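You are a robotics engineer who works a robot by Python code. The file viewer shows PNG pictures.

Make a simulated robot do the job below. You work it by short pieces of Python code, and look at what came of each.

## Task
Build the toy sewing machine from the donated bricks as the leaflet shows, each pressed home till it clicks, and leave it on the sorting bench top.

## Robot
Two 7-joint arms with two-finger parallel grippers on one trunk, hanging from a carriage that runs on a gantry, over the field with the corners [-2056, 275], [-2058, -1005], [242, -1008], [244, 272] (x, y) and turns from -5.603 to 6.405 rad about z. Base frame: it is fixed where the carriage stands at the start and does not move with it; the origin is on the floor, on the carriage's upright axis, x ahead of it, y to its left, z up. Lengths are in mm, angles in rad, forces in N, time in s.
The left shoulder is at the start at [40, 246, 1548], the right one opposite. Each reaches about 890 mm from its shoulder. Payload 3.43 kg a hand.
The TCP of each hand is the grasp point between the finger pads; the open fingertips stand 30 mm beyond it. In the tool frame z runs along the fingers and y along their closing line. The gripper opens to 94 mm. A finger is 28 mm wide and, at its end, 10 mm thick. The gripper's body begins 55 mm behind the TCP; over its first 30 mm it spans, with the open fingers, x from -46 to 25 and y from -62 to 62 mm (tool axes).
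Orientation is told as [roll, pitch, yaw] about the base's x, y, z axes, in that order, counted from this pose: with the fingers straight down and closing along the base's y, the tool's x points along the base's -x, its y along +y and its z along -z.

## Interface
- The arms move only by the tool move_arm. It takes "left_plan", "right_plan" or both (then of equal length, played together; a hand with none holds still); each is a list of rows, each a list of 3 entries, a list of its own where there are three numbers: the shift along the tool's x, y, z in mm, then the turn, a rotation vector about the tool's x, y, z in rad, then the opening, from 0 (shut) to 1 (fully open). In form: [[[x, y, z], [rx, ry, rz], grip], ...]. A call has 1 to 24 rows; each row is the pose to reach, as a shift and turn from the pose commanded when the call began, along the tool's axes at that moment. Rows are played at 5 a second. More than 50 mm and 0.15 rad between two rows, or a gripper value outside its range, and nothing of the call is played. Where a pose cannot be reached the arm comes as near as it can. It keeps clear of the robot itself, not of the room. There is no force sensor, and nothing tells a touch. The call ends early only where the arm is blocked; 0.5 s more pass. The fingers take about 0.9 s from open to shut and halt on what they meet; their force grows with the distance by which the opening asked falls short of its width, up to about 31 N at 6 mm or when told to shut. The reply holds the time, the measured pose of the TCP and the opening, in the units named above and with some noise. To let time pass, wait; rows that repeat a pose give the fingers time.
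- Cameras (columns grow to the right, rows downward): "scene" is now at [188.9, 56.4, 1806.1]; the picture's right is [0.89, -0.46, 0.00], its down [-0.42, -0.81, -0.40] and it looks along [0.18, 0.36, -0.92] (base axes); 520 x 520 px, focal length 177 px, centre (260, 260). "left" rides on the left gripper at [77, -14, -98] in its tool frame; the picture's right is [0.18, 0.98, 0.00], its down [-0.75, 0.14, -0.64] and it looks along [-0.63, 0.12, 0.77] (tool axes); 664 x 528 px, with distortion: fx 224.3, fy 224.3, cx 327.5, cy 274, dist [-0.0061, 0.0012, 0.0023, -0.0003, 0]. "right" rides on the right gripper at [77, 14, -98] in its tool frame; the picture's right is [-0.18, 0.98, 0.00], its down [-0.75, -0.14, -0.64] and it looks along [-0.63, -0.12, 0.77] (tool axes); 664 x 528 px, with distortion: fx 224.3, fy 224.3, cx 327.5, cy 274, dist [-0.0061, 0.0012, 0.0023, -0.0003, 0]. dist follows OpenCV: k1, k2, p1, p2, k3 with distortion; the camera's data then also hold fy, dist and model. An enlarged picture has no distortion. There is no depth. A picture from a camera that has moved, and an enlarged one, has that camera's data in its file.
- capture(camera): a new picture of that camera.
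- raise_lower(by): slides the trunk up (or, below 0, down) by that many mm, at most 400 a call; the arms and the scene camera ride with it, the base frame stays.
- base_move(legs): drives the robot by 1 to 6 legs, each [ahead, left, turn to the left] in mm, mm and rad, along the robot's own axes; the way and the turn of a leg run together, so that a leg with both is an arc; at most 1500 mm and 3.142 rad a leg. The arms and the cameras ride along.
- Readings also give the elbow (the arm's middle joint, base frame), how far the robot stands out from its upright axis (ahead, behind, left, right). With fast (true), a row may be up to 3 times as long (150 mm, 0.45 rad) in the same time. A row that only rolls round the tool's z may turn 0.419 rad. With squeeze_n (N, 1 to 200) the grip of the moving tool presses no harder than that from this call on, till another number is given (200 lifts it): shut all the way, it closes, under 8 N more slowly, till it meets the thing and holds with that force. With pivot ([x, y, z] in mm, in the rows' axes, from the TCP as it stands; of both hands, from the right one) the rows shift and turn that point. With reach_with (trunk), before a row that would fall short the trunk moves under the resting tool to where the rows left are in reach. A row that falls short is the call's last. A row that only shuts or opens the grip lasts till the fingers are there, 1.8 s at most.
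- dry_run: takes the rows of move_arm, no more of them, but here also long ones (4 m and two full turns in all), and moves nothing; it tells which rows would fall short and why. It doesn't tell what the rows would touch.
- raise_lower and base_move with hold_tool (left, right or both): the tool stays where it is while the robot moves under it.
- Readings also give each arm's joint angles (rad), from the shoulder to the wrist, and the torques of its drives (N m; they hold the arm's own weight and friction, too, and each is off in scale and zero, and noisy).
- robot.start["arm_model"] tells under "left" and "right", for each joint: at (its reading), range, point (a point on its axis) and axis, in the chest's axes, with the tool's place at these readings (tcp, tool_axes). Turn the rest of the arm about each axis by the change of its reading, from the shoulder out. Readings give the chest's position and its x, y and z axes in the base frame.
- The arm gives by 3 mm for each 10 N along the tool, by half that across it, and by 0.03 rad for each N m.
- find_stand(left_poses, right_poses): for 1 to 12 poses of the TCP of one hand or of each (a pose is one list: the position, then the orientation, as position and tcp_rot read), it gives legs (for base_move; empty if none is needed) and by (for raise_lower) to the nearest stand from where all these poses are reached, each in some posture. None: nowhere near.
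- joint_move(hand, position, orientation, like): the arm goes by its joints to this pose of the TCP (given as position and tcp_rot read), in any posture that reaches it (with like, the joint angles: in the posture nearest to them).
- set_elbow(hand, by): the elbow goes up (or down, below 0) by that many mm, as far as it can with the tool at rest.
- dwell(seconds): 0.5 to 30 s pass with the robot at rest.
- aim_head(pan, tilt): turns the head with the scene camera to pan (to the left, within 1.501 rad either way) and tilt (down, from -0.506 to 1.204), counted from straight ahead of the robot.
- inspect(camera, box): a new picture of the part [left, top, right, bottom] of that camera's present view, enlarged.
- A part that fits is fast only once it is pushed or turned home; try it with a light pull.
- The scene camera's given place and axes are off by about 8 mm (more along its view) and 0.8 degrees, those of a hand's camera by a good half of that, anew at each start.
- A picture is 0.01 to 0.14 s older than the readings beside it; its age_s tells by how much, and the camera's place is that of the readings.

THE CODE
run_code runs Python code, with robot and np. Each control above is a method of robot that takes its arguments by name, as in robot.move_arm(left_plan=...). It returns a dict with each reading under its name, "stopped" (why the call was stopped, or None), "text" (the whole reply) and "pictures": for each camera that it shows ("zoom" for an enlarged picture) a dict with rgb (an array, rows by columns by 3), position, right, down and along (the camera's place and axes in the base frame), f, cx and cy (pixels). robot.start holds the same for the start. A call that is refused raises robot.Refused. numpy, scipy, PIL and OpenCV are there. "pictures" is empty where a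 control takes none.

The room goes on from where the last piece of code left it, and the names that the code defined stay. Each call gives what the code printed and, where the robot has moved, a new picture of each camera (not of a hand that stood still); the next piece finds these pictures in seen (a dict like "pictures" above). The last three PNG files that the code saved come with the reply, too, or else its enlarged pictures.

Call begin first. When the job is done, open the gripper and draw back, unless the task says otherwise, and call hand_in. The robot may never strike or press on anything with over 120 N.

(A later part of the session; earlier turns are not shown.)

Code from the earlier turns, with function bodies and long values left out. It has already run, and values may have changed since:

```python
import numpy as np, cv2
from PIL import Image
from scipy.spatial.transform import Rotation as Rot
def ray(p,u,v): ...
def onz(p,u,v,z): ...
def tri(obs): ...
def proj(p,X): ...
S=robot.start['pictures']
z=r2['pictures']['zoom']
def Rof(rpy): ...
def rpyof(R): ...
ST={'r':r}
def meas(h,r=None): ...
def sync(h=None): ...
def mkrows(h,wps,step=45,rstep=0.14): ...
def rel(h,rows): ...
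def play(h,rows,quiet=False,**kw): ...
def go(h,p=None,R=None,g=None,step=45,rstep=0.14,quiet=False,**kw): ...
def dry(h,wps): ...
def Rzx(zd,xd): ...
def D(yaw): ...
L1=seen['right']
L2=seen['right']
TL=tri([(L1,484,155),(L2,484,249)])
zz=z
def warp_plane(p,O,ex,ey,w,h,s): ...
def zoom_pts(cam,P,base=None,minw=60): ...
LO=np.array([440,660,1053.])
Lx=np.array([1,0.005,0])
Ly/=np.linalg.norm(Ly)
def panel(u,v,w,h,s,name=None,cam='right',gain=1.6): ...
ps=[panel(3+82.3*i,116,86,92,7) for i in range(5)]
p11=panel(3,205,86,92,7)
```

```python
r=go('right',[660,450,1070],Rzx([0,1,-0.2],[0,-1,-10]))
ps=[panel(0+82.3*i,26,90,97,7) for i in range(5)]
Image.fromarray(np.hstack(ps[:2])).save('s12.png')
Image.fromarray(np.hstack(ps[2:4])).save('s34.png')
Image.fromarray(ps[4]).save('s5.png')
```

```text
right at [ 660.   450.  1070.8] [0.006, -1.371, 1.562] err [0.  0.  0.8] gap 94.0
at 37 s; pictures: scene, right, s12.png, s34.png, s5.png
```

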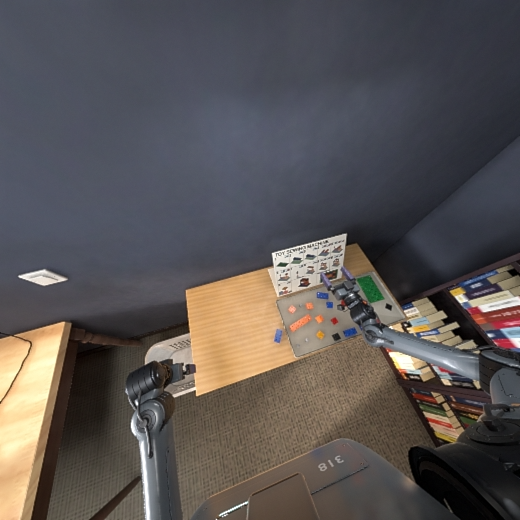

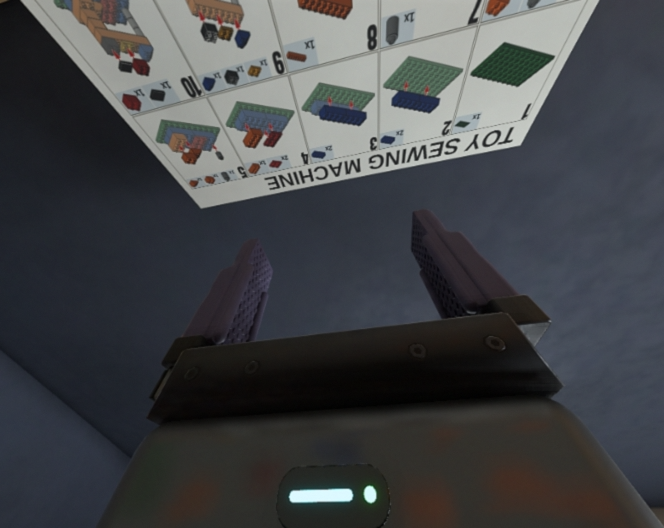

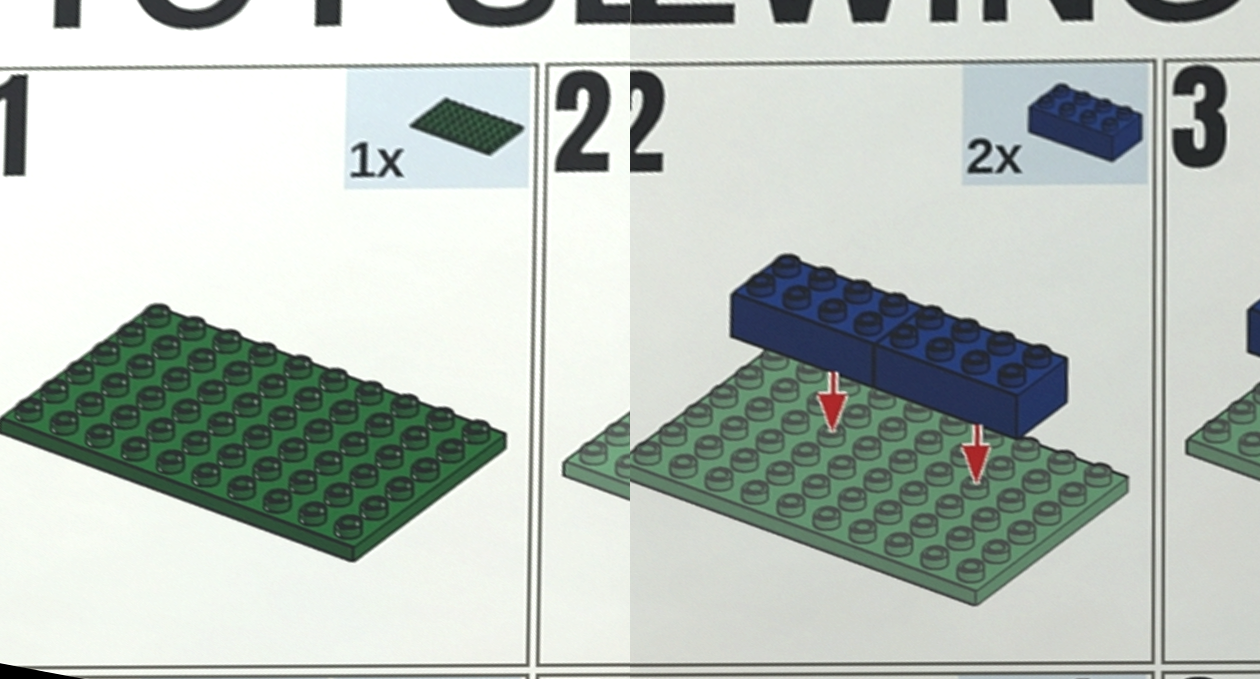

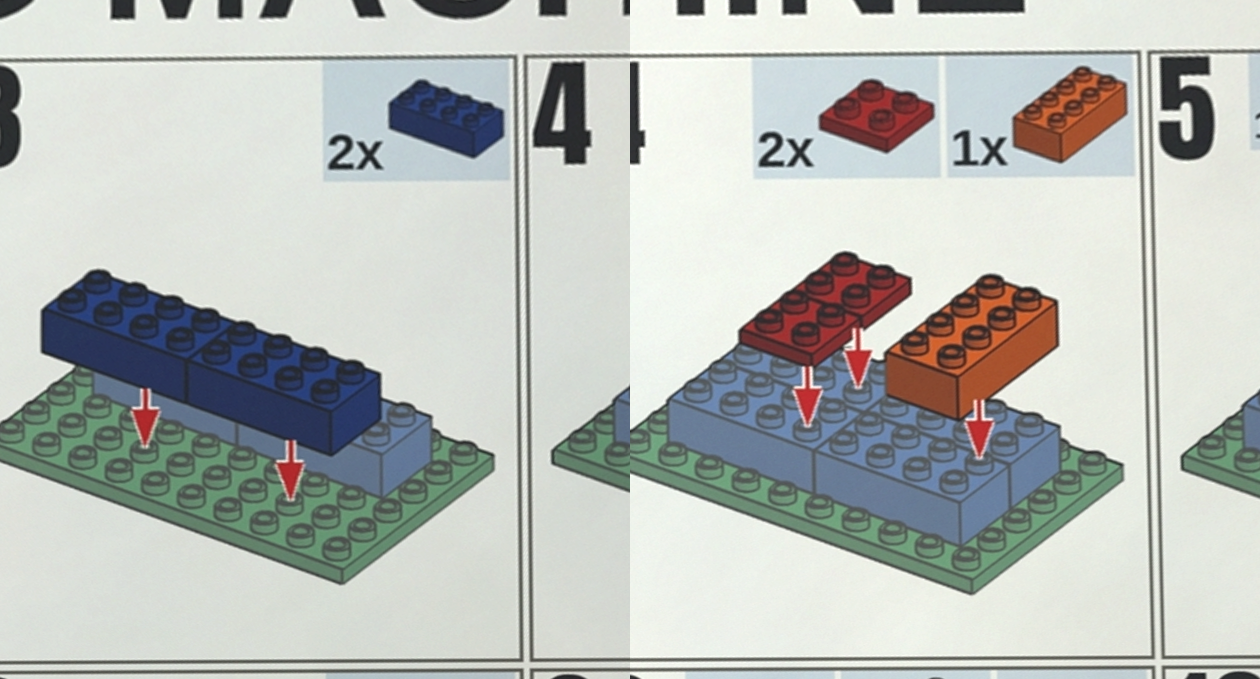

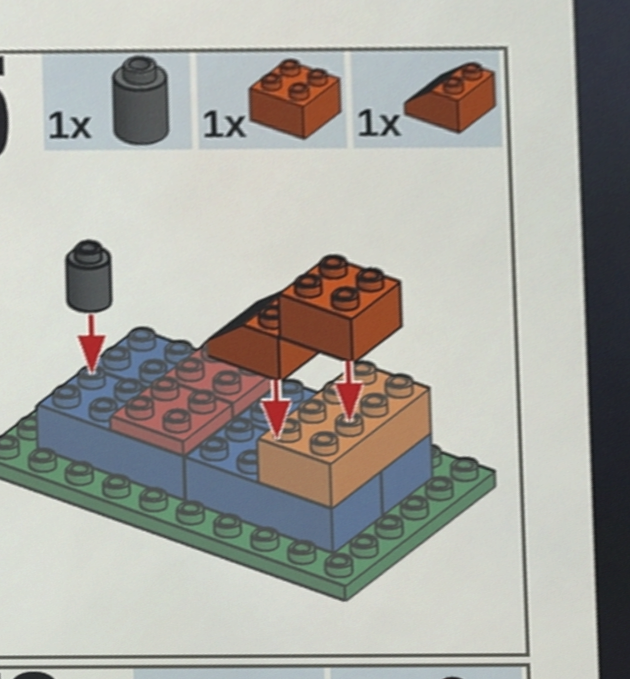

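```python
import time
print(dry('right',[([700,280,1050],Rzx([0,1,-1],[0,-1,-1])),([820,130,1080],D(0.8))]))
go('right',[700,280,1050],Rzx([0,1,-1],[0,-1,-1]))
r=go('right',[820,130,1080],D(0.8))
print(r['right_joint angles'],r['right_elbow'])
r=robot.base_move(legs=[[220,-12,0]]);ST['r']=r;sync()
r=robot.raise_lower(by=-150);ST['r']=r;sync()
print(r['text'])
r=robot.aim_head(pan=-0.9,tilt=1.1)
```

```text
every row is in reach
right at [ 701.2  281.1 1049.9] [0.001, -0.79, 1.564] err [ 1.2  1.1 -0.1] gap 94.0
right at [ 821.6  131.4 1079.3] [0.002, 0.0, 0.797] err [ 1.6  1.4 -0.7] gap 94.0
[-0.386, 1.925, -1.04, 1.904, -0.112, -0.002, 2.525] [796.9, 91.4, 1631.3]
time_s: 45.2
left_position: [-40.6, 496.9, 916.3]
left_tcp_rot: [0.0, 0.001, 1.574]
left_finger_gap: 94.0
left_joint angles: [-0.459, -0.014, 0.068, 2.183, 0.117, -1.726, -0.183]
left_joint torques: [3.92, 0.76, -0.58, 8.49, -0.07, 0.08, -0.1]
left_elbow: [-6.4, 136.1, 1080.8]
right_position: [833.4, 348.8, 931.0]
right_tcp_rot: [0.002, -0.002, 0.797]
right_finger_gap: 94.0
right_joint angles: [-0.382, 1.927, -1.045, 1.908, -0.11, -0.003, 2.524]
right_joint torques: [4.31, 17.02, 4.37, 0.08, -0.15, 0.13, -0.18]
right_elbow: [809.9, 311.5, 1480.6]
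trunk travel left (down, up): [-632.0, 149.0]
robot x, y, heading: [234.4, 215.5, 1.574]
stands out: [324.0, 145.0, 339.0, 651.0]
chest position: [236.1, 220.8, 1398.6]
chest axes: [[-0.0013, 1.0, 0.0], [-1.0, -0.0013, 0.0], [0.0, 0.0, 1.0]]
head pan, tilt: [-0.3, 1.052]
at 47 s; pictures: scene, right, left
```

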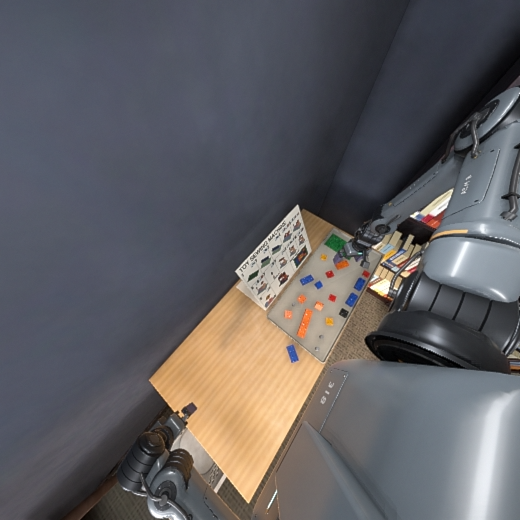

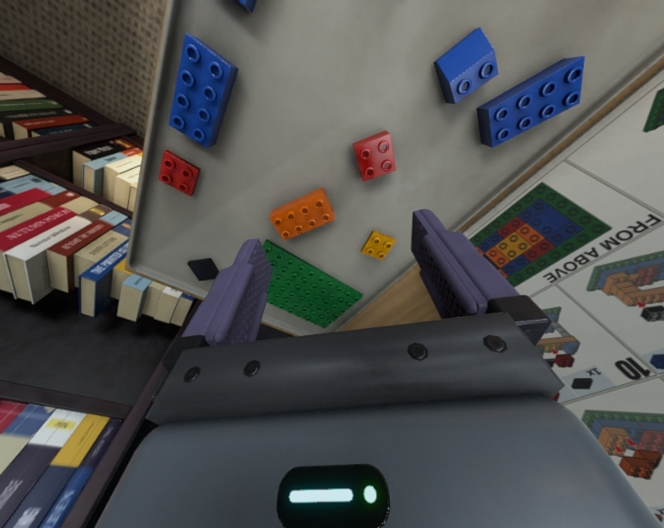

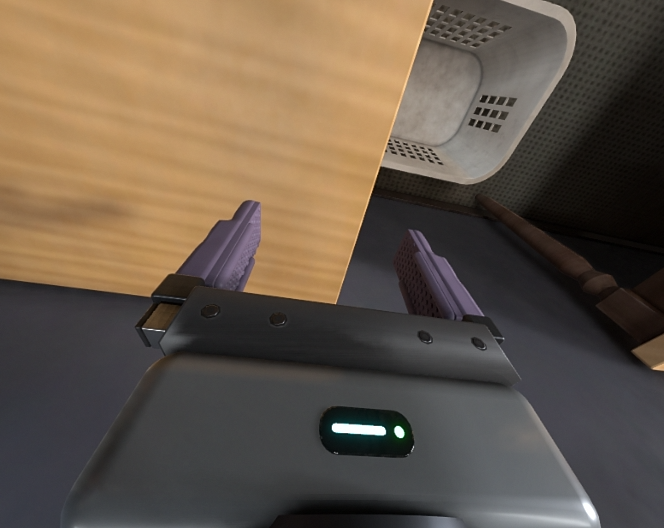

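```python
def camrel(h,p,r=None):
    tp,R=meas(h,r)
    C=np.stack([p['right'],p['down'],p['along']],1)
    return R.T@(p['position']-tp),R.T@C
for p,r_ in [(S['right'],robot.start)]:
    t,C0=camrel('right',p,r_);print(t,C0)
rr=robot.capture(camera='right');print(rr.keys())
print(dry('right',[([950,380,931],D(1.2)),([1000,400,900],D(1.57)),([1015,405,815],D(1.57))]))
go('right',[950,380,931],D(1.2))
r=go('right',[1000,400,900],D(1.57))
print(r['right_joint angles'],r['right_elbow'])
for k in range(3):
    rr=robot.capture(camera='right');p=rr['pictures']['right']
    t,C=camrel('right',p);print(t,Rot.from_matrix(C0.T@C).as_rotvec()*1000,p['position'])
```

```text
[ 79.18  15.18 -98.22] [[-0.18 -0.75 -0.63]
 [ 0.98 -0.14 -0.12]
 [-0.   -0.64  0.77]]
dict_keys(['stopped', 'text', 'taken', 'pictures'])
every row is in reach
right at [947.5 378.4 931.3] [0.002, -0.001, 1.199] err [-2.5 -1.6  0.3] gap 94.0
right at [998.6 398.3 899.9] [-0.002, 0.006, 1.572] err [-1.4 -1.7 -0.1] gap 94.0
[-0.628, 1.522, -0.298, 1.094, -0.693, 0.337, 1.244] [819.6, 269.3, 1360.0]
[ 76.07  14.79 -98.58] [ 1.26 -0.97 -0.67] [983.7 322.8 998.9]
[ 76.07  14.79 -98.58] [ 1.26 -0.97 -0.67] [983.7 322.8 998.9]
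[ 76.07  14.79 -98.58] [ 1.26 -0.97 -0.67] [983.7 322.8 998.9]
at 50 s; pictures: scene, right
```

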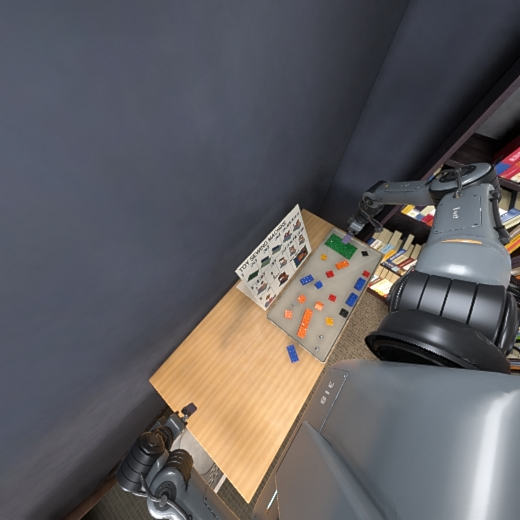

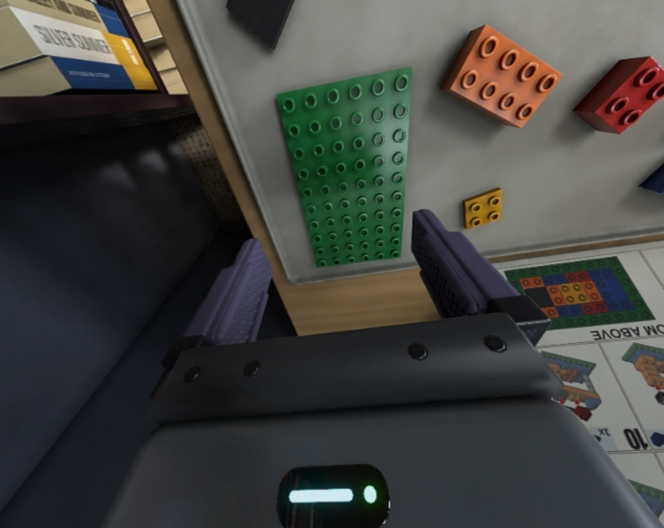

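```python
r1=robot.inspect(camera='right',box=[230,55,470,275])
r2=robot.inspect(camera='right',box=[270,60,380,148])
for r_ in (r1,r2):
    p=r_['pictures']['zoom'];print(p['rgb'].shape,{a:b for a,b in p.items() if a!='rgb'})
```

```text
(524, 664, 3) {'position': array([983.7, 322.8, 998.9]), 'right': array([-0.98,  0.18, -0.  ]), 'down': array([0.14, 0.76, 0.64]), 'along': array([ 0.12,  0.63, -0.77]), 'f': 526.2, 'cx': 278.2, 'cy': 521.0, 'age_s': 0.018}
(524, 664, 3) {'position': array([983.7, 322.8, 998.9]), 'right': array([-0.98,  0.18, -0.  ]), 'down': array([0.14, 0.76, 0.64]), 'along': array([ 0.12,  0.63, -0.77]), 'f': 1307.4, 'cx': 346.1, 'cy': 1262.3, 'age_s': 0.018}
at 50 s; pictures: 088_zoom.png, 089_zoom.png
```

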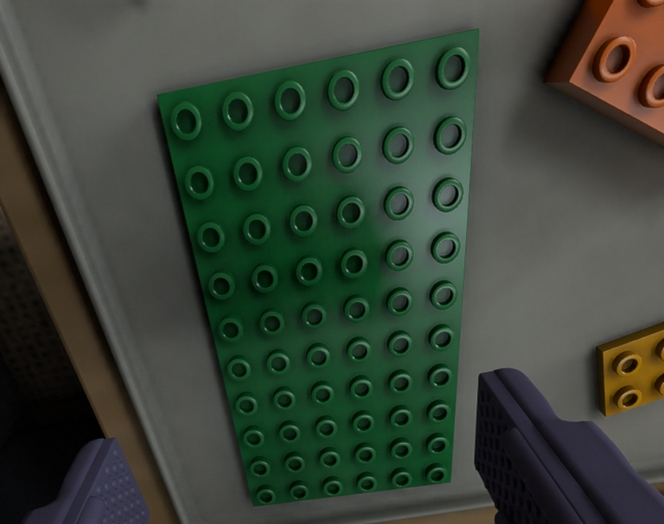

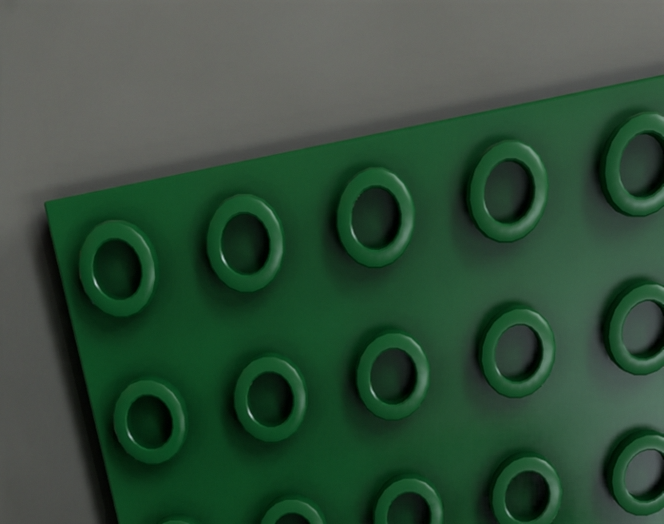

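```python
print(onz(seen['right'],277,94,786),onz(seen['right'],412,67,786),onz(seen['right'],401,257,786),onz(seen['right'],317,267,786))
PC=np.array([[967,325,786],[1063,325,786],[1063,488,786],[967,488,786.]])
CAL=[]
def grab(h,P,minw=110):
    r=robot.dwell(seconds=0.5);ST['r']=r
    b=robot.capture(camera=h)['pictures'][h]
    zp=zoom_pts(h,P,base=b,minw=minw)
    return dict(r=r,b=b,z=zp,tcp=meas(h))
poses=[([1000,400,900],D(1.57)),([1010,420,870],D(1.9)),([1000,420,880],D(0.9)),([1005,400,890],D(0.0)),([1000,380,880],D(-0.8)),([990,400,940],D(0.3)),
       ([960,400,880],Rof([0,-0.35,0.2])),([1000,340,880],Rof([0,-0.4,1.4])),([960,380,880],Rof([-0.3,0,1.57])),([1005,440,860],D(1.57))]
print(dry('right',poses))
```

```text
[1021.51  317.95  786.  ] [923.6  320.98 786.  ] [928.11 486.04 786.  ] [1027.    482.76  786.  ]
every row is in reach
at 50 s; pictures: scene
```

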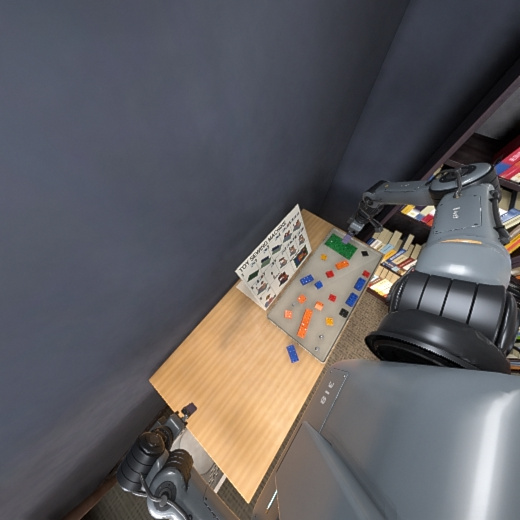

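```python
PC=np.array([[1024,316,792],[922,319,792],[926,487,792],[1028,484,792.]])
poses=[([970,400,905],D(1.57)),([975,420,880],D(1.9)),([975,420,890],D(0.9)),([980,400,900],D(0.0)),([975,390,890],D(-0.8)),([960,400,945],D(0.3)),
       ([930,400,890],Rof([0,-0.35,0.2])),([970,350,890],Rof([0,-0.4,1.4])),([930,390,890],Rof([-0.3,0,1.57])),([975,440,870],D(1.57))]
print(dry('right',poses))
for p,R in poses:
    r=go('right',p,R)
    g=grab('right',PC);CAL.append(g)
    t,C=camrel('right',g['b']);print('   ',t,Rot.from_matrix(C0.T@C).as_rotvec()*1000, g['tcp'][1]@(t-[77,14,-98]))
th=[cv2.resize(g['z']['rgb'],(332,262)) for g in CAL]
Image.fromarray(np.vstack([np.hstack(th[:5]),np.hstack(th[5:])])).save('cal.png')
```

```text
every row is in reach
right at [968.3 398.5 904.9] [0.0, 0.0, 1.574] err [-1.7 -1.5 -0.1] gap 94.0
    [ 74.86  14.04 -98.4 ] [ 0.84 -0.28 -0.52] [-0.05  2.14  0.4 ]
right at [972.8 419.6 878.3] [0.001, -0.002, 1.904] err [-2.2 -0.4 -1.7] gap 94.0
    [  76.43   15.32 -100.04] [ 1.83  0.53 -0.07] [-1.43  0.11  2.04]
right at [973.3 419.6 888. ] [0.0, -0.002, 0.899] err [-1.7 -0.4 -2. ] gap 94.0
    [  77.37   15.35 -100.02] [-2.72  1.12  0.25] [-1.29  0.55  2.01]
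right at [979.5 397.9 898. ] [0.0, 0.001, -0.004] err [-0.5 -2.1 -2. ] gap 94.0
    [ 78.58  16.98 -99.9 ] [ 0.98 -2.91 -0.91] [-1.59  2.98  1.9 ]
right at [973.6 390.5 888.7] [0.001, 0.0, -0.803] err [-1.4  0.5 -1.3] gap 94.0
    [ 76.42  13.18 -99.56] [ 1.11 -0.26 -3.32] [-0.19 -0.99  1.56]
right at [957.4 399.1 943.7] [-0.003, 0.0, 0.304] err [-2.6 -0.9 -1.3] gap 94.0
    [ 77.05  15.23 -99.97] [-0.93 -0.94 -1.02] [-0.41  1.17  1.97]
right at [928.2 399.2 889.1] [-0.003, -0.35, 0.2] err [-1.8 -0.8 -0.9] gap 94.0
    [ 77.43  15.89 -98.87] [ 1.28 -0.6  -0.57] [-1.07  1.71  0.67]
right at [969.5 350.7 888.2] [0.003, -0.402, 1.399] err [-0.5  0.7 -1.8] gap 94.0
    [  77.78   15.67 -100.43] [ 1.84  2.76 -2.37] [-1.93 -1.35  1.93]
right at [929.  388.6 888.2] [-0.302, -0.001, 1.567] err [-1.  -1.4 -1.8] gap 94.0
    [ 76.58  14.11 -99.57] [ 1.1   0.1  -2.87] [-0.57  0.42  1.47]
right at [975.1 439.  869.2] [0.007, -0.001, 1.572] err [ 0.1 -1.  -0.8] gap 94.0
    [ 76.09  16.59 -97.31] [ 1.75 -0.42 -2.6 ] [-2.59  0.91 -0.68]
at 69 s; pictures: scene, right, cal.png
```

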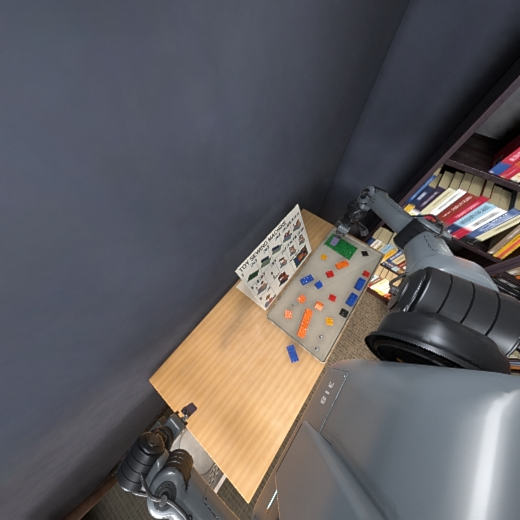

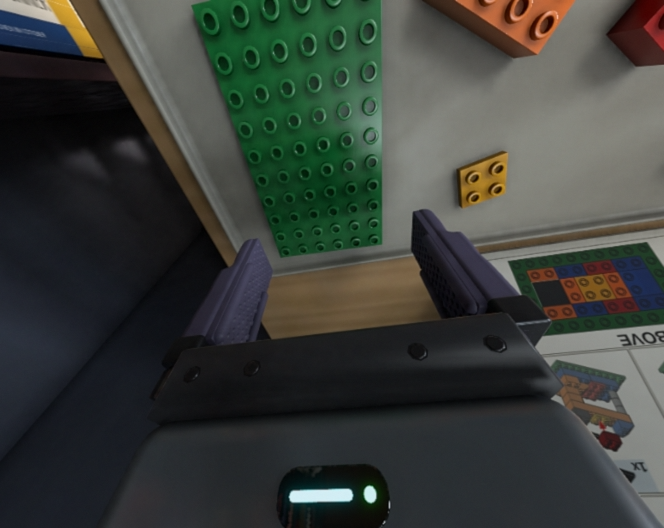

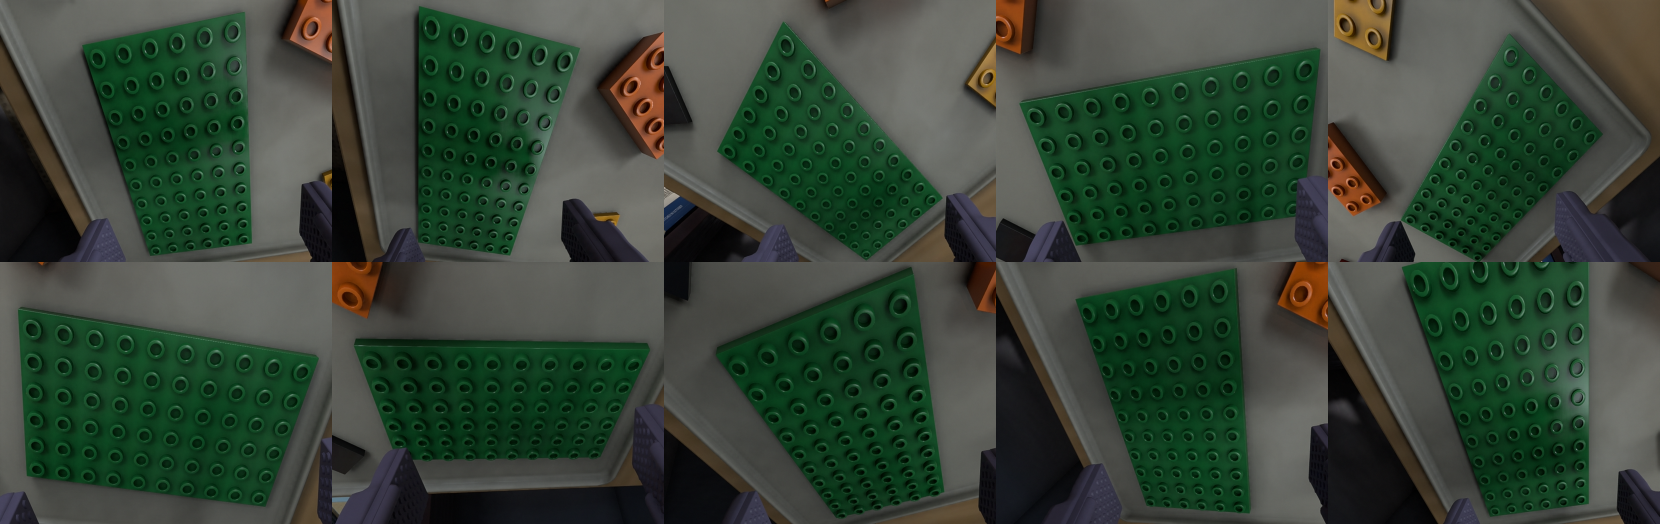

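```python
from scipy.optimize import least_squares
from scipy.ndimage import map_coordinates, gaussian_filter
def T_(R=np.eye(3),t=(0,0,0)):
    T=np.eye(4);T[:3,:3]=R;T[:3,3]=t;return T
def Tv(v): return T_(Rot.from_rotvec(v[3:6]).as_matrix(),v[:3])
def vT(T): return np.r_[T[:3,3],Rot.from_matrix(T[:3,:3]).as_rotvec()]
def Tz(x,y,z,a): return T_(Rot.from_euler('z',a).as_matrix(),(x,y,z))
inv=np.linalg.inv
def ap(T,P): return np.asarray(P,float)@T[:3,:3].T+T[:3,3]
def Tcam(p):
    C=np.stack([p['right'],p['down'],p['along']],1);U,_,Vt=np.linalg.svd(C);return T_(U@Vt,p['position'])
def pin(p,Pc): return np.stack([Pc[:,0]/Pc[:,2]*p['f']+p['cx'],Pc[:,1]/Pc[:,2]*p['f']+p['cy']],1)
GEO=dict(pitch=16.0,gap=0.1,rin=2.9,rout=4.7,sh=4.0)
def part(nx,ny,h,kind='brick'):
    return dict(nx=nx,ny=ny,h=h,kind=kind)
def studs_of(pt):
    P=GEO['pitch']
    if pt['kind']=='tile': return np.zeros((0,2))
    s=np.array([[(i-(pt['nx']-1)/2)*P,(j-(pt['ny']-1)/2)*P] for i in range(pt['nx']) for j in range(pt['ny'])])
    if pt['kind']=='slope': s=s[s[:,0]>0]
    return s
def planes_of(pt):
    a=pt['nx']*GEO['pitch']/2-GEO['gap'];b=pt['ny']*GEO['pitch']/2-GEO['gap'];h=pt['h']
    if pt['kind']=='round':
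        r=GEO.get('rr',7.8)
        return [(np.array([np.cos(t),np.sin(t),0]),r*0.985) for t in np.arange(16)*np.pi/8]+[(np.array([0,0,1.]),h),(np.array([0,0,-1.]),0)]
    pl=[(np.array([1.,0,0]),a),(np.array([-1.,0,0]),a),(np.array([0,1.,0]),b),(np.array([0,-1.,0]),b),(np.array([0,0,1.]),h),(np.array([0,0,-1.]),0)]
    if pt['kind']=='slope':
        lip=GEO.get('lip',3.4);n=np.array([-(h-lip),0,a]);n/=np.linalg.norm(n);pl.append((n,n@[0,0,h]))
    return pl
def samples(pt,eye,ds=1.5,ns=20,bottom=True):
    # points, tangents, type (0 line,1 inner ring,2 outer ring,3 round) in the part frame; eye in the part frame
    a=pt['nx']*GEO['pitch']/2-GEO['gap'];b=pt['ny']*GEO['pitch']/2-GEO['gap'];h=pt['h']
    P=[];Tn=[];K=[]
    def line(A,B):
        A=np.array(A,float);B=np.array(B,float);L=np.linalg.norm(B-A);n=max(2,int(L/ds))
        for s in np.linspace(1.0/L,1-1.0/L,n): P.append(A+(B-A)*s);Tn.append((B-A)/L);K.append(0)
    def circ(c,r,k,n):
        for t in (np.arange(n)+.5)*2*np.pi/n: P.append(np.array(c)+[r*np.cos(t),r*np.sin(t),0]);Tn.append([-np.sin(t),np.cos(t),0]);K.append(k)
    if pt['kind']=='round':
        r=GEO.get('rr',7.8);circ([0,0,h],r,3,48)
        if bottom: circ([0,0,0],r,3,48)
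        d=np.hypot(eye[0],eye[1])
        if d>r+5:
            for sg in (1,-1):
                t=np.arctan2(eye[1],eye[0])+sg*np.arccos(r/d)
                line([r*np.cos(t),r*np.sin(t),0],[r*np.cos(t),r*np.sin(t),h])
    else:
        if pt['kind']=='slope':
            lip=GEO.get('lip',3.4);prof=[(-a,0),(-a,lip),(0,h),(a,h),(a,0)]
        else: prof=[(-a,0),(-a,h),(a,h),(a,0)]
        for k,(x,zz) in enumerate(prof):
            if bottom or zz>0: line([x,-b,zz],[x,b,zz])
            x2,z2=prof[(k+1)%len(prof)]
            if bottom or zz>0 or z2>0:
                for s in (-b,b): line([x,s,zz],[x2,s,z2])
    for sx,sy in studs_of(pt):
        circ([sx,sy,h+GEO['sh']],GEO['rin'],1,ns);circ([sx,sy,h+GEO['sh']],GEO['rout'],2,ns)
    return np.array(P),np.array(Tn,float),np.array(K)
def hit_planes(pl,eye,P,eps=0.25):
    d=P-eye;t0=np.zeros(len(P));t1=np.ones(len(P));ok=np.ones(len(P),bool)
    for n,c in pl:
        den=d@n;num=(c-eps)-eye@n
        with np.errstate(divide='ignore',invalid='ignore'): t=num/den
        t1=np.where(den>1e-12,np.minimum(t1,t),t1);t0=np.where(den<-1e-12,np.maximum(t0,t),t0);ok&=~((np.abs(den)<=1e-12)&(num<0))
    return ok&(t0<t1)
def hit_studs(pt,eye,P):
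    out=np.zeros(len(P),bool);h=pt['h'];S_=studs_of(pt)
    if not len(S_): return out
    d=P-eye
    for zz in (h+0.3,h+GEO['sh']*0.5,h+GEO['sh']-0.05):
        t=(zz-eye[2])/d[:,2];Q=eye[:2]+d[:,:2]*t[:,None]
        dd=np.min(np.linalg.norm(Q[:,None,:]-S_[None],axis=2),1)
        out|=(t>0)&(t<0.9995)&(dd<GEO['rout']+0.5)&(P[:,2]<h+GEO['sh']-0.3)
    return out
def occluded(scene,Pc):
    # scene: list of (part or plane list, T_cam_part); Pc in the camera frame
    o=np.zeros(len(Pc),bool)
    for pt,T in scene:
        Ti=inv(T);Q=ap(Ti,Pc);eye=Ti[:3,3]
        if isinstance(pt,dict): o|=hit_planes(planes_of(pt),eye,Q)|hit_studs(pt,eye,Q)
        else: o|=hit_planes(pt,eye,Q,0)
    return o
def prep(p):
    if 'L' not in p: p['L']=np.stack([gaussian_filter(np.sqrt(p['rgb'][...,c].astype(np.float32)+4),0.9) for c in range(3)])
    return p['L']
def edge_find(p,uv,nr,K,search,thr=0.04):
    L=prep(p);s=np.arange(-search-1,search+1.01,0.5)
    X=uv[:,0,None]+nr[:,0,None]*s-0.5;Y=uv[:,1,None]+nr[:,1,None]*s-0.5
    tg=np.stack([-nr[:,1],nr[:,0]],1)
    pr=sum(np.stack([map_coordinates(L[c],[Y+tg[:,1,None]*o,X+tg[:,0,None]*o],order=1,mode='nearest') for c in range(3)]) for o in (-1.2,0,1.2))/3
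    g=pr[...,2:]-pr[...,:-2];s=s[1:-1]
    m=np.sqrt((g**2).mean(0));sg=g.mean(0)
    m=np.where((K==1)[:,None]&(sg<0),m*0.2,m);m=np.where((K==2)[:,None]&(sg>0),m*0.2,m)
    pk=np.zeros_like(m);pk[:,1:-1]=np.where((m[:,1:-1]>=m[:,:-2])&(m[:,1:-1]>=m[:,2:]),m[:,1:-1],0)
    k=np.clip(np.argmax(pk*np.exp(-0.5*(s/(0.8*search))**2),1),1,len(s)-2);i=np.arange(len(uv))
    a,b,c=m[i,k-1],m[i,k],m[i,k+1];den=a-2*b+c
    off=s[k]+0.5*np.where(np.abs(den)>1e-9,np.clip(0.5*(a-c)/np.where(np.abs(den)>1e-9,den,1),-1,1),0)
    return off,np.where(pk[i,k]>thr,np.minimum(1,pk[i,k]/0.25),0)
def gather(p,items,Tco,occ,search_mm,wk=(1,1,0.7,1),bottom=True):
    # items: list of (part,T_obj_part); returns object points, measured pixels, normals, weights, kinds
    Ps=[];Ts=[];Ks=[]
    for pt,T in items:
        P,Tn,K=samples(pt,inv(Tco@T)[:3,3],bottom=bottom);Ps.append(ap(T,P));Ts.append(Tn@T[:3,:3].T);Ks.append(K)
    P=np.vstack(Ps);Tn=np.vstack(Ts);K=np.concatenate(Ks)
    Pc=ap(Tco,P);uv=pin(p,Pc);H,W=p['rgb'].shape[:2]
    ok=(Pc[:,2]>20)&(uv[:,0]>4)&(uv[:,0]<W-4)&(uv[:,1]>4)&(uv[:,1]<H-4)
    P,Tn,K,Pc,uv=P[ok],Tn[ok],K[ok],Pc[ok],uv[ok]
    if len(P)==0: return None
    ok=~occluded([(pt,Tco@T) for pt,T in items]+list(occ),Pc)
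    P,Tn,K,Pc,uv=P[ok],Tn[ok],K[ok],Pc[ok],uv[ok]
    if len(P)==0: return None
    t2=pin(p,ap(Tco,P+Tn*0.05))-uv;t2/=np.linalg.norm(t2,axis=1)[:,None]+1e-12
    nr=np.stack([-t2[:,1],t2[:,0]],1)
    out=np.cross(Tn,[0,0,1.]);o2=pin(p,ap(Tco,P+out*0.05))-uv
    nr=np.where(((K>0)&((o2*nr).sum(1)<0))[:,None],-nr,nr)
    sc=p['f']/np.median(Pc[:,2])
    off,w=edge_find(p,uv,nr,K,max(2.0,search_mm*sc))
    return dict(P=P,uv=uv+nr*off[:,None],nr=nr,w=w*np.array(wk)[K],K=K,sc=sc,off=off,uv0=uv)
def resid(p,g,Tco): return ((pin(p,ap(Tco,g['P']))-g['uv'])*g['nr']).sum(1)/g['sc']
def gn(fun,x0,iters=6,c=0.15,prior=None):
    x=np.array(x0,float)
    for it in range(iters):
        r,w=fun(x);J=np.stack([(fun(x+np.eye(len(x))[k]*1e-4)[0]-r)/1e-4 for k in range(len(x))],1)
        ww=w/(1+(r/c)**2)
        A=J.T@(J*ww[:,None]);b=J.T@(r*ww)
        if prior is not None:
            A=A+np.diag(prior[1]);b=b+prior[1]*(x-prior[0])
        x=x-np.linalg.solve(A+1e-9*np.eye(len(x)),b)
    return x
def fit6(p,items,Tco,occ=(),sched=(3,2,1.2,0.8,0.5,0.5),**kw):
    for s in sched:
        g=gather(p,items,Tco,occ,s,**kw)
        x=gn(lambda x:(resid(p,g,Tco@Tv(x*[1,1,1,.02,.02,.02])),g['w']),np.zeros(6),c=max(0.12,s/4))
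        Tco=Tco@Tv(x*[1,1,1,.02,.02,.02])
    return Tco,g
def draw(p,sets,scale=1,gain=1.5):
    im=np.clip(p['rgb'].astype(float)*gain,0,255).astype(np.uint8)
    im=cv2.resize(im,None,fx=scale,fy=scale,interpolation=cv2.INTER_CUBIC)
    for uv,col in sets:
        for u,v in uv: cv2.circle(im,(int((u*scale-0.5)*16),int((v*scale-0.5)*16)),12,col,-1,cv2.LINE_AA,4)
    return im
PLATE=part(10,6,6.4)
def corners_green(p):
    im=p['rgb'].astype(float);m=((im[...,1]>im[...,0]*1.25+3)&(im[...,1]>im[...,2]*1.1)).astype(np.uint8)
    return m
# coarse: search plate pose in xy by the mask's centre
Tw=Tz(975,402,785.6,np.pi/2-0.03)
ims=[]
for g in CAL:
    p=g['z'];T0=inv(Tcam(p))@Tw
    gg=gather(p,[(PLATE,np.eye(4))],T0,[],1)
    ims.append(cv2.resize(draw(p,[(gg['uv0'],(255,0,0))]),(442,349)))
Image.fromarray(np.vstack([np.hstack(ims[:3]),np.hstack(ims[3:6]),np.hstack(ims[6:9])])).save('cal.png')
```

```text
at 69 s; pictures: cal.png
```

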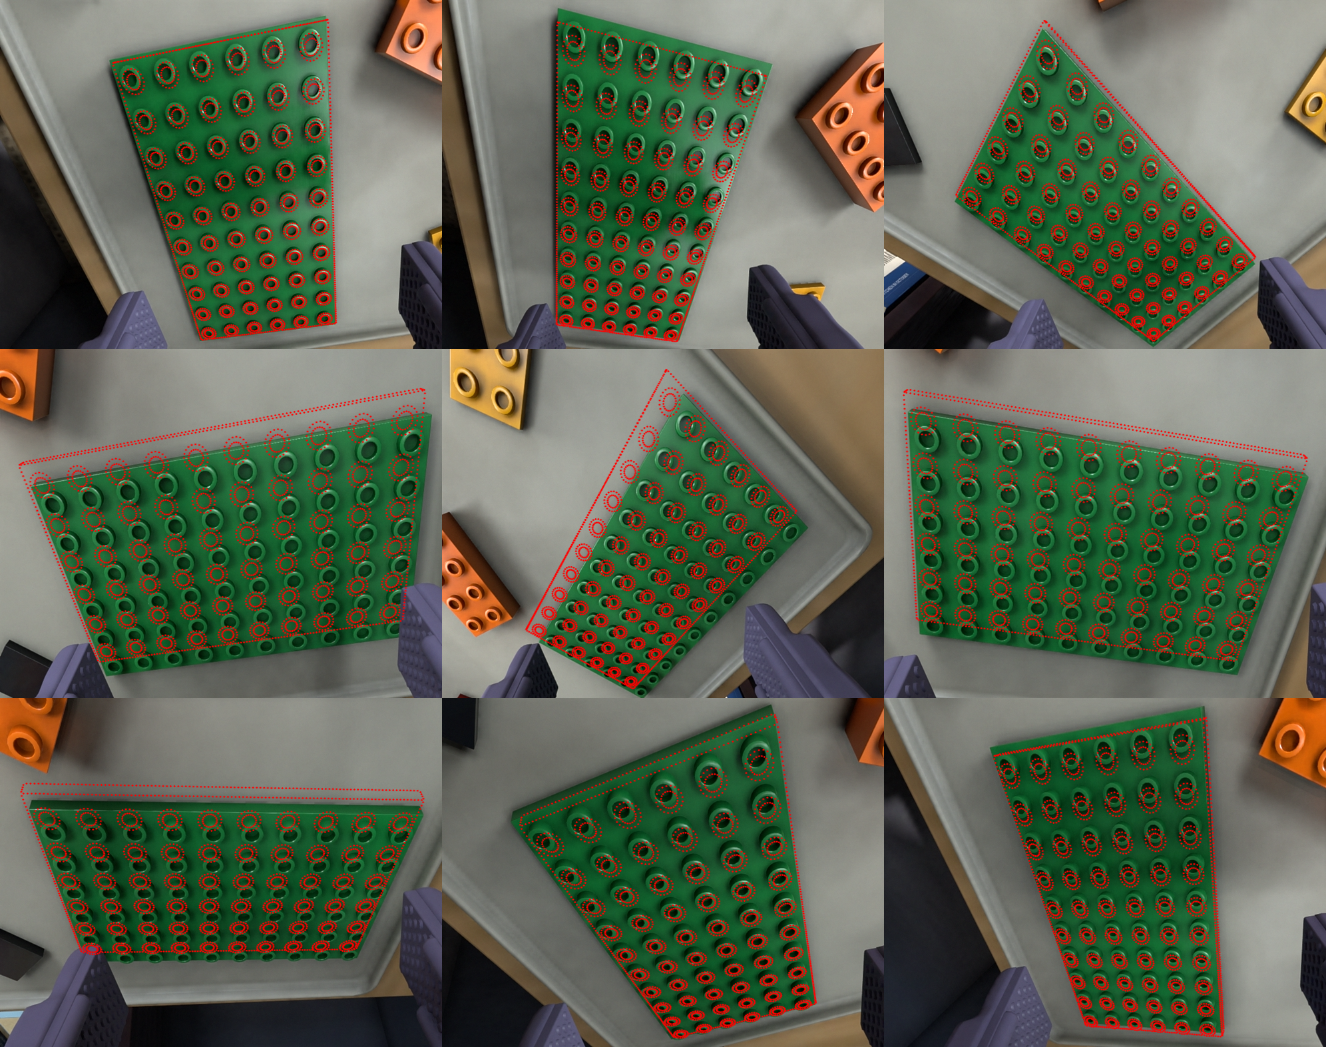

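```python
def grads(p,sig):
    key=('G',round(sig,1))
    if key not in p:
        L=prep(p);gx=np.stack([cv2.Sobel(l,cv2.CV_32F,1,0,ksize=3) for l in L])/8;gy=np.stack([cv2.Sobel(l,cv2.CV_32F,0,1,ksize=3) for l in L])/8
        xx,yy,xy=(gx*gx).mean(0),(gy*gy).mean(0),(gx*gy).mean(0);m=np.sqrt(xx+yy)+1e-6;k=np.minimum(m,0.25)/m**2
        p[key]=[cv2.GaussianBlur(a*k,(0,0),max(sig,0.3)) for a in (xx,yy,xy)]
    return p[key]
def coarse(p,items,Tco,occ=(),rng=8,st=1.0,angs=(0,),bottom=True):
    best=(-1,None)
    for a in angs:
        T1=Tco@Tz(0,0,0,a);g=gather(p,items,T1,occ,0.3,bottom=bottom)
        if g is None: continue
        k=slice(None,None,max(1,len(g['P'])//500));P=g['P'][k];n=g['nr'][k]
        xx,yy,xy=grads(p,st*g['sc']*0.45);H,W=xx.shape
        d=np.array([[x,y,0] for x in np.arange(-rng,rng+.01,st) for y in np.arange(-rng,rng+.01,st)])
        uv=pin(p,ap(T1,(P[None]+d[:,None]).reshape(-1,3))).reshape(len(d),len(P),2)
        u=np.clip(uv[...,0].astype(int),0,W-1);v=np.clip(uv[...,1].astype(int),0,H-1)
        sc=((xx[v,u]-yy[v,u])*(n[:,0]**2-n[:,1]**2)+4*xy[v,u]*n[:,0]*n[:,1]).mean(1)
        i=np.argmax(sc)
        if sc[i]>best[0]: best=(sc[i],T1@T_(t=d[i]))
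    return best[1],best[0]
IP=[(PLATE,np.eye(4))]
ims=[]
for g in CAL:
    p=g['z'];T0=inv(Tcam(p))@Tw
    T1,s=coarse(p,IP,T0,rng=9,angs=(-.02,-.01,0,.01,.02))
    T2,gg=fit6(p,IP,T1,sched=(1.5,1.2,.8,.8,.6,.6));g['Tco']=T2
    r_=resid(p,gg,T2)
    print(vT(Tcam(p)@T2),[ (round(float(np.median(r_[(gg['K']==k)&(gg['w']>0)])),2),round(float(np.median(np.abs(r_[(gg['K']==k)&(gg['w']>0)]))),2)) for k in range(3)])
    ims.append(cv2.resize(draw(p,[(gg['uv0'],(255,0,0))]),(442,349)))
Image.fromarray(np.vstack([np.hstack(ims[:3]),np.hstack(ims[3:6]),np.hstack(ims[6:9])])).save('cal.png')
```

```text
[975.48 400.7  787.76   0.01  -0.01   1.54] [(0.01, 0.09), (0.01, 0.05), (0.16, 0.17)]
[974.3  398.2  788.27   0.01  -0.     1.54] [(-0.09, 0.14), (0.03, 0.06), (0.16, 0.17)]
[977.03 403.37 789.4    0.    -0.01   1.54] [(0.1, 0.15), (0.0, 0.07), (0.2, 0.2)]
[982.51 404.22 788.94  -0.01  -0.     1.54] [(0.08, 0.13), (-0.01, 0.05), (0.13, 0.14)]
[970.   400.38 789.32  -0.01  -0.     1.54] [(-0.05, 0.25), (-0.0, 0.07), (0.12, 0.15)]
[980.63 403.66 789.41  -0.01  -0.01   1.54] [(0.08, 0.11), (-0.02, 0.05), (0.15, 0.15)]
[979.81 403.33 788.46  -0.01  -0.     1.54] [(0.14, 0.19), (0.05, 0.06), (0.11, 0.14)]
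[975.39 398.07 788.61   0.    -0.01   1.54] [(-0.05, 0.19), (0.05, 0.08), (0.12, 0.13)]
[974.84 398.48 786.17   0.    -0.01   1.55] [(0.05, 0.2), (0.03, 0.07), (0.15, 0.16)]
[974.85 399.49 787.12   0.    -0.     1.54] [(0.03, 0.11), (0.01, 0.06), (0.16, 0.17)]
at 69 s; pictures: cal.png
```

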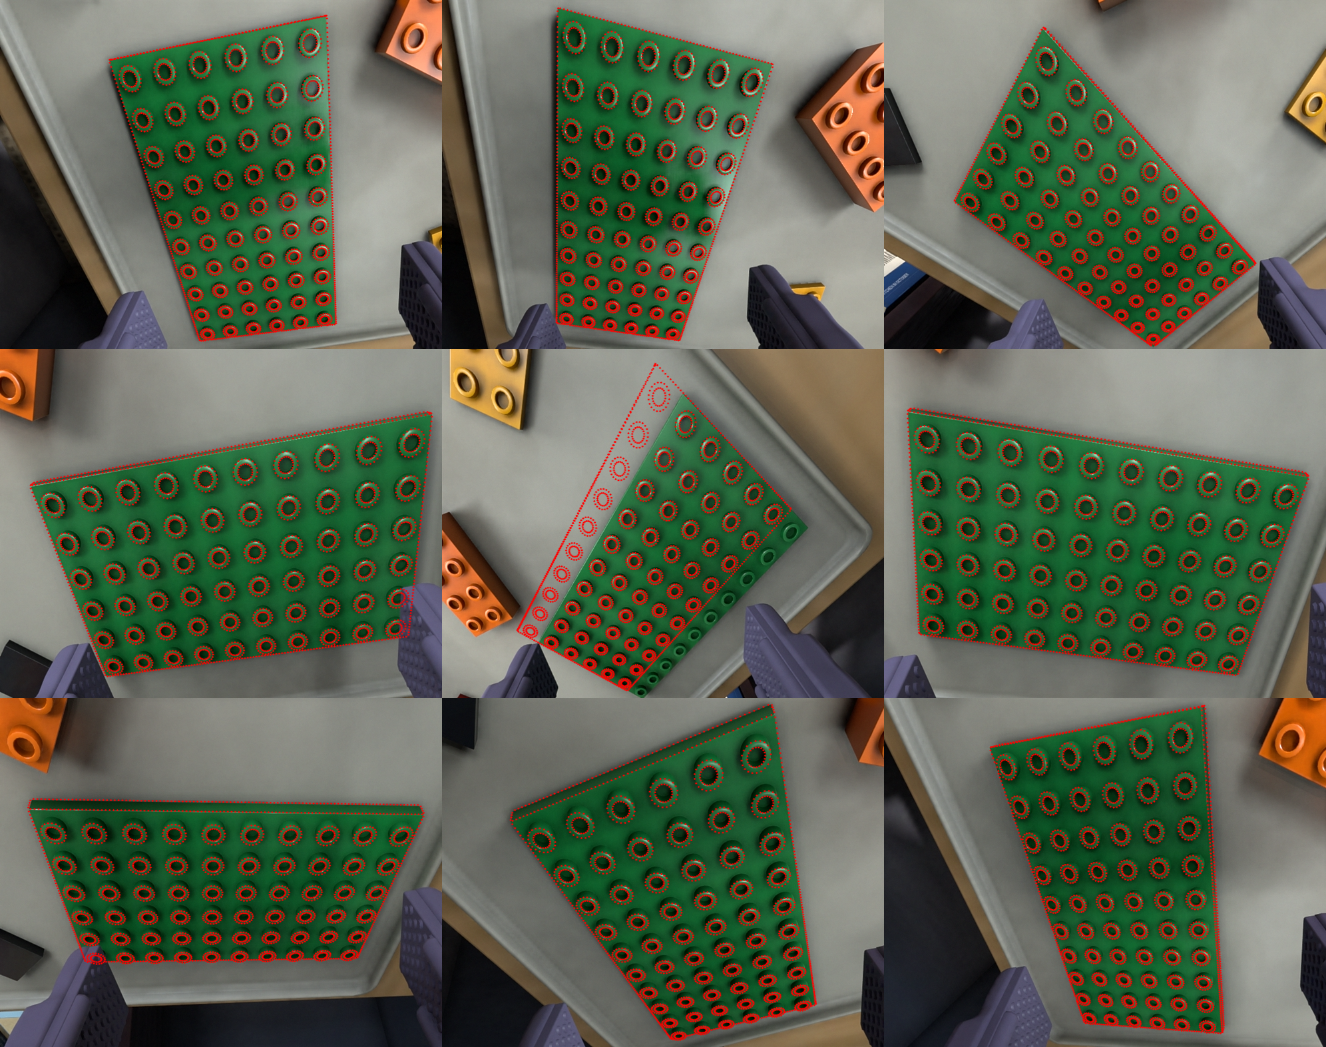

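```python
CAL[4]['Tco'],_=fit6(CAL[4]['z'],IP,CAL[4]['Tco']@T_(t=(0,-16,0)),sched=(1.5,1.2,.8,.8,.6,.6))
GEO['rout']=4.55
for sh in (3.4,3.7,4.0,4.3,4.6):
    GEO['sh']=sh;tot=[];R_=[[],[],[]]
    for g in CAL:
        T2,gg=fit6(g['z'],IP,g['Tco'],sched=(.8,.6))
        r_=resid(g['z'],gg,T2)
        for k in range(3): R_[k]+=list(r_[(gg['K']==k)&(gg['w']>0.3)])
    print(sh,[(round(float(np.median(a)),3),round(float(np.mean(np.minimum(np.abs(a),.4))),3)) for a in R_])
```

```text
3.4 [(0.125, 0.27), (0.009, 0.075), (0.01, 0.11)]
3.7 [(0.129, 0.232), (0.009, 0.077), (0.01, 0.11)]
4.0 [(0.039, 0.183), (0.01, 0.077), (0.009, 0.111)]
4.3 [(-0.031, 0.164), (0.014, 0.073), (0.005, 0.114)]
4.6 [(-0.096, 0.186), (0.015, 0.071), (0.002, 0.116)]
at 69 s; pictures: none, as the robot has not moved
```

```python
GEO['sh']=4.3
for g,(p,R) in zip(CAL,poses):
    g['Tco'],_=fit6(g['z'],IP,g['Tco'],sched=(.8,.6,.6));g['cmd']=T_(R,p)
XN={'right':T_(C0,[77,14,-98])}
U,_,Vt=np.linalg.svd(C0);XN['right'][:3,:3]=U@Vt
def handeye(hands,Tcos,X0,W0,scale=False):
    def f(x):
        X=X0@Tv(x[:6]);W=W0@Tv(x[6:12]);o=[]
        for H,Tc in zip(hands,Tcos):
            Tc=Tc.copy()
            if scale: Tc[:3,3]*=1+x[12]
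            e=vT(inv(H)@W@inv(Tc)@inv(X));o+=list(e[:3])+list(e[3:]*300)
        return np.array(o)
    s=least_squares(f,np.zeros(13 if scale else 12));return X0@Tv(s.x[:6]),W0@Tv(s.x[6:12]),s.fun.reshape(-1,6),s.x
Tcos=[g['Tco'] for g in CAL]
HS=dict(cmd=[g['cmd'] for g in CAL],tcp=[T_(g['tcp'][1],g['tcp'][0]) for g in CAL],cam=[Tcam(g['b'])@inv(XN['right']) for g in CAL])
for k,H in HS.items():
    X,W,res,x=handeye(H,Tcos,XN['right'],Tw)
    print(k,'X',X[:3,3],x[3:6]*1000,'W',W[:3,3],vT(W)[3:]*1000,'rms',np.sqrt((res**2).mean(0)))
    if k=='cmd': print(res)
    X,W,res,x=handeye(H,Tcos,XN['right'],Tw,True);print('   scale',x[12].round(4),X[:3,3],W[:3,3],np.sqrt((res**2).mean(0)))
```

```text
cmd X [ 77.18   8.84 -94.16] [ 7.41 -2.41 -1.25] W [982.97 398.02 783.98] [  -1.81   -1.97 1539.47] rms [0.47 0.37 0.48 0.42 0.28 0.6 ]
[[ 0.28 -0.4  -0.99  0.3   0.34 -0.51]
 [ 0.45  0.94 -0.26 -0.58  0.1  -0.54]
 [-0.01 -0.17  0.41  0.09 -0.54 -0.23]
 [ 0.08 -0.29  0.52  0.04  0.13  0.13]
 [ 0.08  0.11  0.61 -0.68  0.18  0.02]
 [-0.57  0.15 -0.16  0.85  0.18  0.03]
 [ 0.91  0.04  0.5   0.08  0.1  -0.55]
 [-0.67  0.1  -0.34 -0.06  0.04  0.73]
 [-0.54 -0.17 -0.14  0.19 -0.03  1.39]
 [ 0.   -0.33 -0.16 -0.23 -0.51 -0.47]]
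   scale 0.0026 [ 77.36   8.86 -94.79] [983.01 398.   784.07] [0.45 0.36 0.49 0.42 0.28 0.6 ]
tcp X [ 76.92   9.06 -96.25] [ 7.87 -2.17 -0.3 ] W [981.51 397.49 784.59] [  -0.83   -1.8  1539.53] rms [0.75 0.69 0.56 0.32 0.36 0.3 ]
   scale 0.0071 [ 77.41   9.11 -97.95] [981.6  397.43 784.83] [0.7  0.68 0.6  0.31 0.36 0.3 ]
cam X [ 77.17   8.31 -94.16] [ 7.55 -1.05 -0.41] W [980.74 397.86 783.83] [  -1.34   -1.12 1541.33] rms [0.65 0.47 0.7  0.25 0.38 0.35]
   scale 0.0163 [ 78.31   8.42 -98.11] [980.96 397.74 784.39] [0.58 0.47 0.65 0.24 0.38 0.35]
at 69 s; pictures: none, as the robot has not moved
```

```python
X,W,res,x=handeye(HS['cmd'],Tcos,XN['right'],Tw)
XC={'right':X};PLW=W
FZ={}
go('right',[940,400,900],D(1.57))
for gp in (1.0,0.5,0.1):
    r=go('right',g=gp);r=robot.dwell(seconds=0.5);print(r['right_finger_gap'])
    w=gp*94/2
    for sgn in (-1,1):
        Pt=np.array([[x_,sgn*(w+y_),z_] for x_ in (-16,16) for y_ in (-1,14) for z_ in (12,32)])
        uv=pin(S['right'],ap(inv(X),Pt));c=uv.mean(0)
        FZ[gp,sgn]=robot.inspect(camera='right',box=[int(c[0]-55),int(c[1]-44),int(c[0]+55),int(c[1]+44)])['pictures']['zoom']
def tooldraw(p,P,h='right'): return pin(p,ap(inv(XC[h]),P))
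for gp in (1.0,0.5,0.1):
    ims=[]
    for sgn in (-1,1):
        w=gp*47;p=FZ[gp,sgn]
        Pt=np.array([[x_,sgn*(w+y_),30] for x_ in np.arange(-14,14.1,2) for y_ in (0,10)]+[[x_,sgn*w,z_] for x_ in (-14,14) for z_ in range(0,30,2)])
        ims.append(draw(p,[(tooldraw(p,Pt),(255,255,0))],gain=2))
    Image.fromarray(np.hstack(ims)).save(f'f{int(gp*10)}.png')
```

```text
right at [938.9 398.3 898.7] [-0.001, -0.004, 1.572] err [-1.1 -1.7 -1.3] gap 94.0
right at [938.6 398.3 899.3] [0.001, -0.003, 1.572] err [-1.4 -1.7 -0.7] gap 94.0
94.0
right at [938.7 398.4 899.3] [0.001, -0.003, 1.572] err [-1.3 -1.6 -0.7] gap 47.0
47.0
right at [938.7 398.4 899.2] [0.001, -0.003, 1.572] err [-1.3 -1.6 -0.8] gap 9.3
9.3
at 74 s; pictures: scene, right, f10.png, f5.png, f1.png
```

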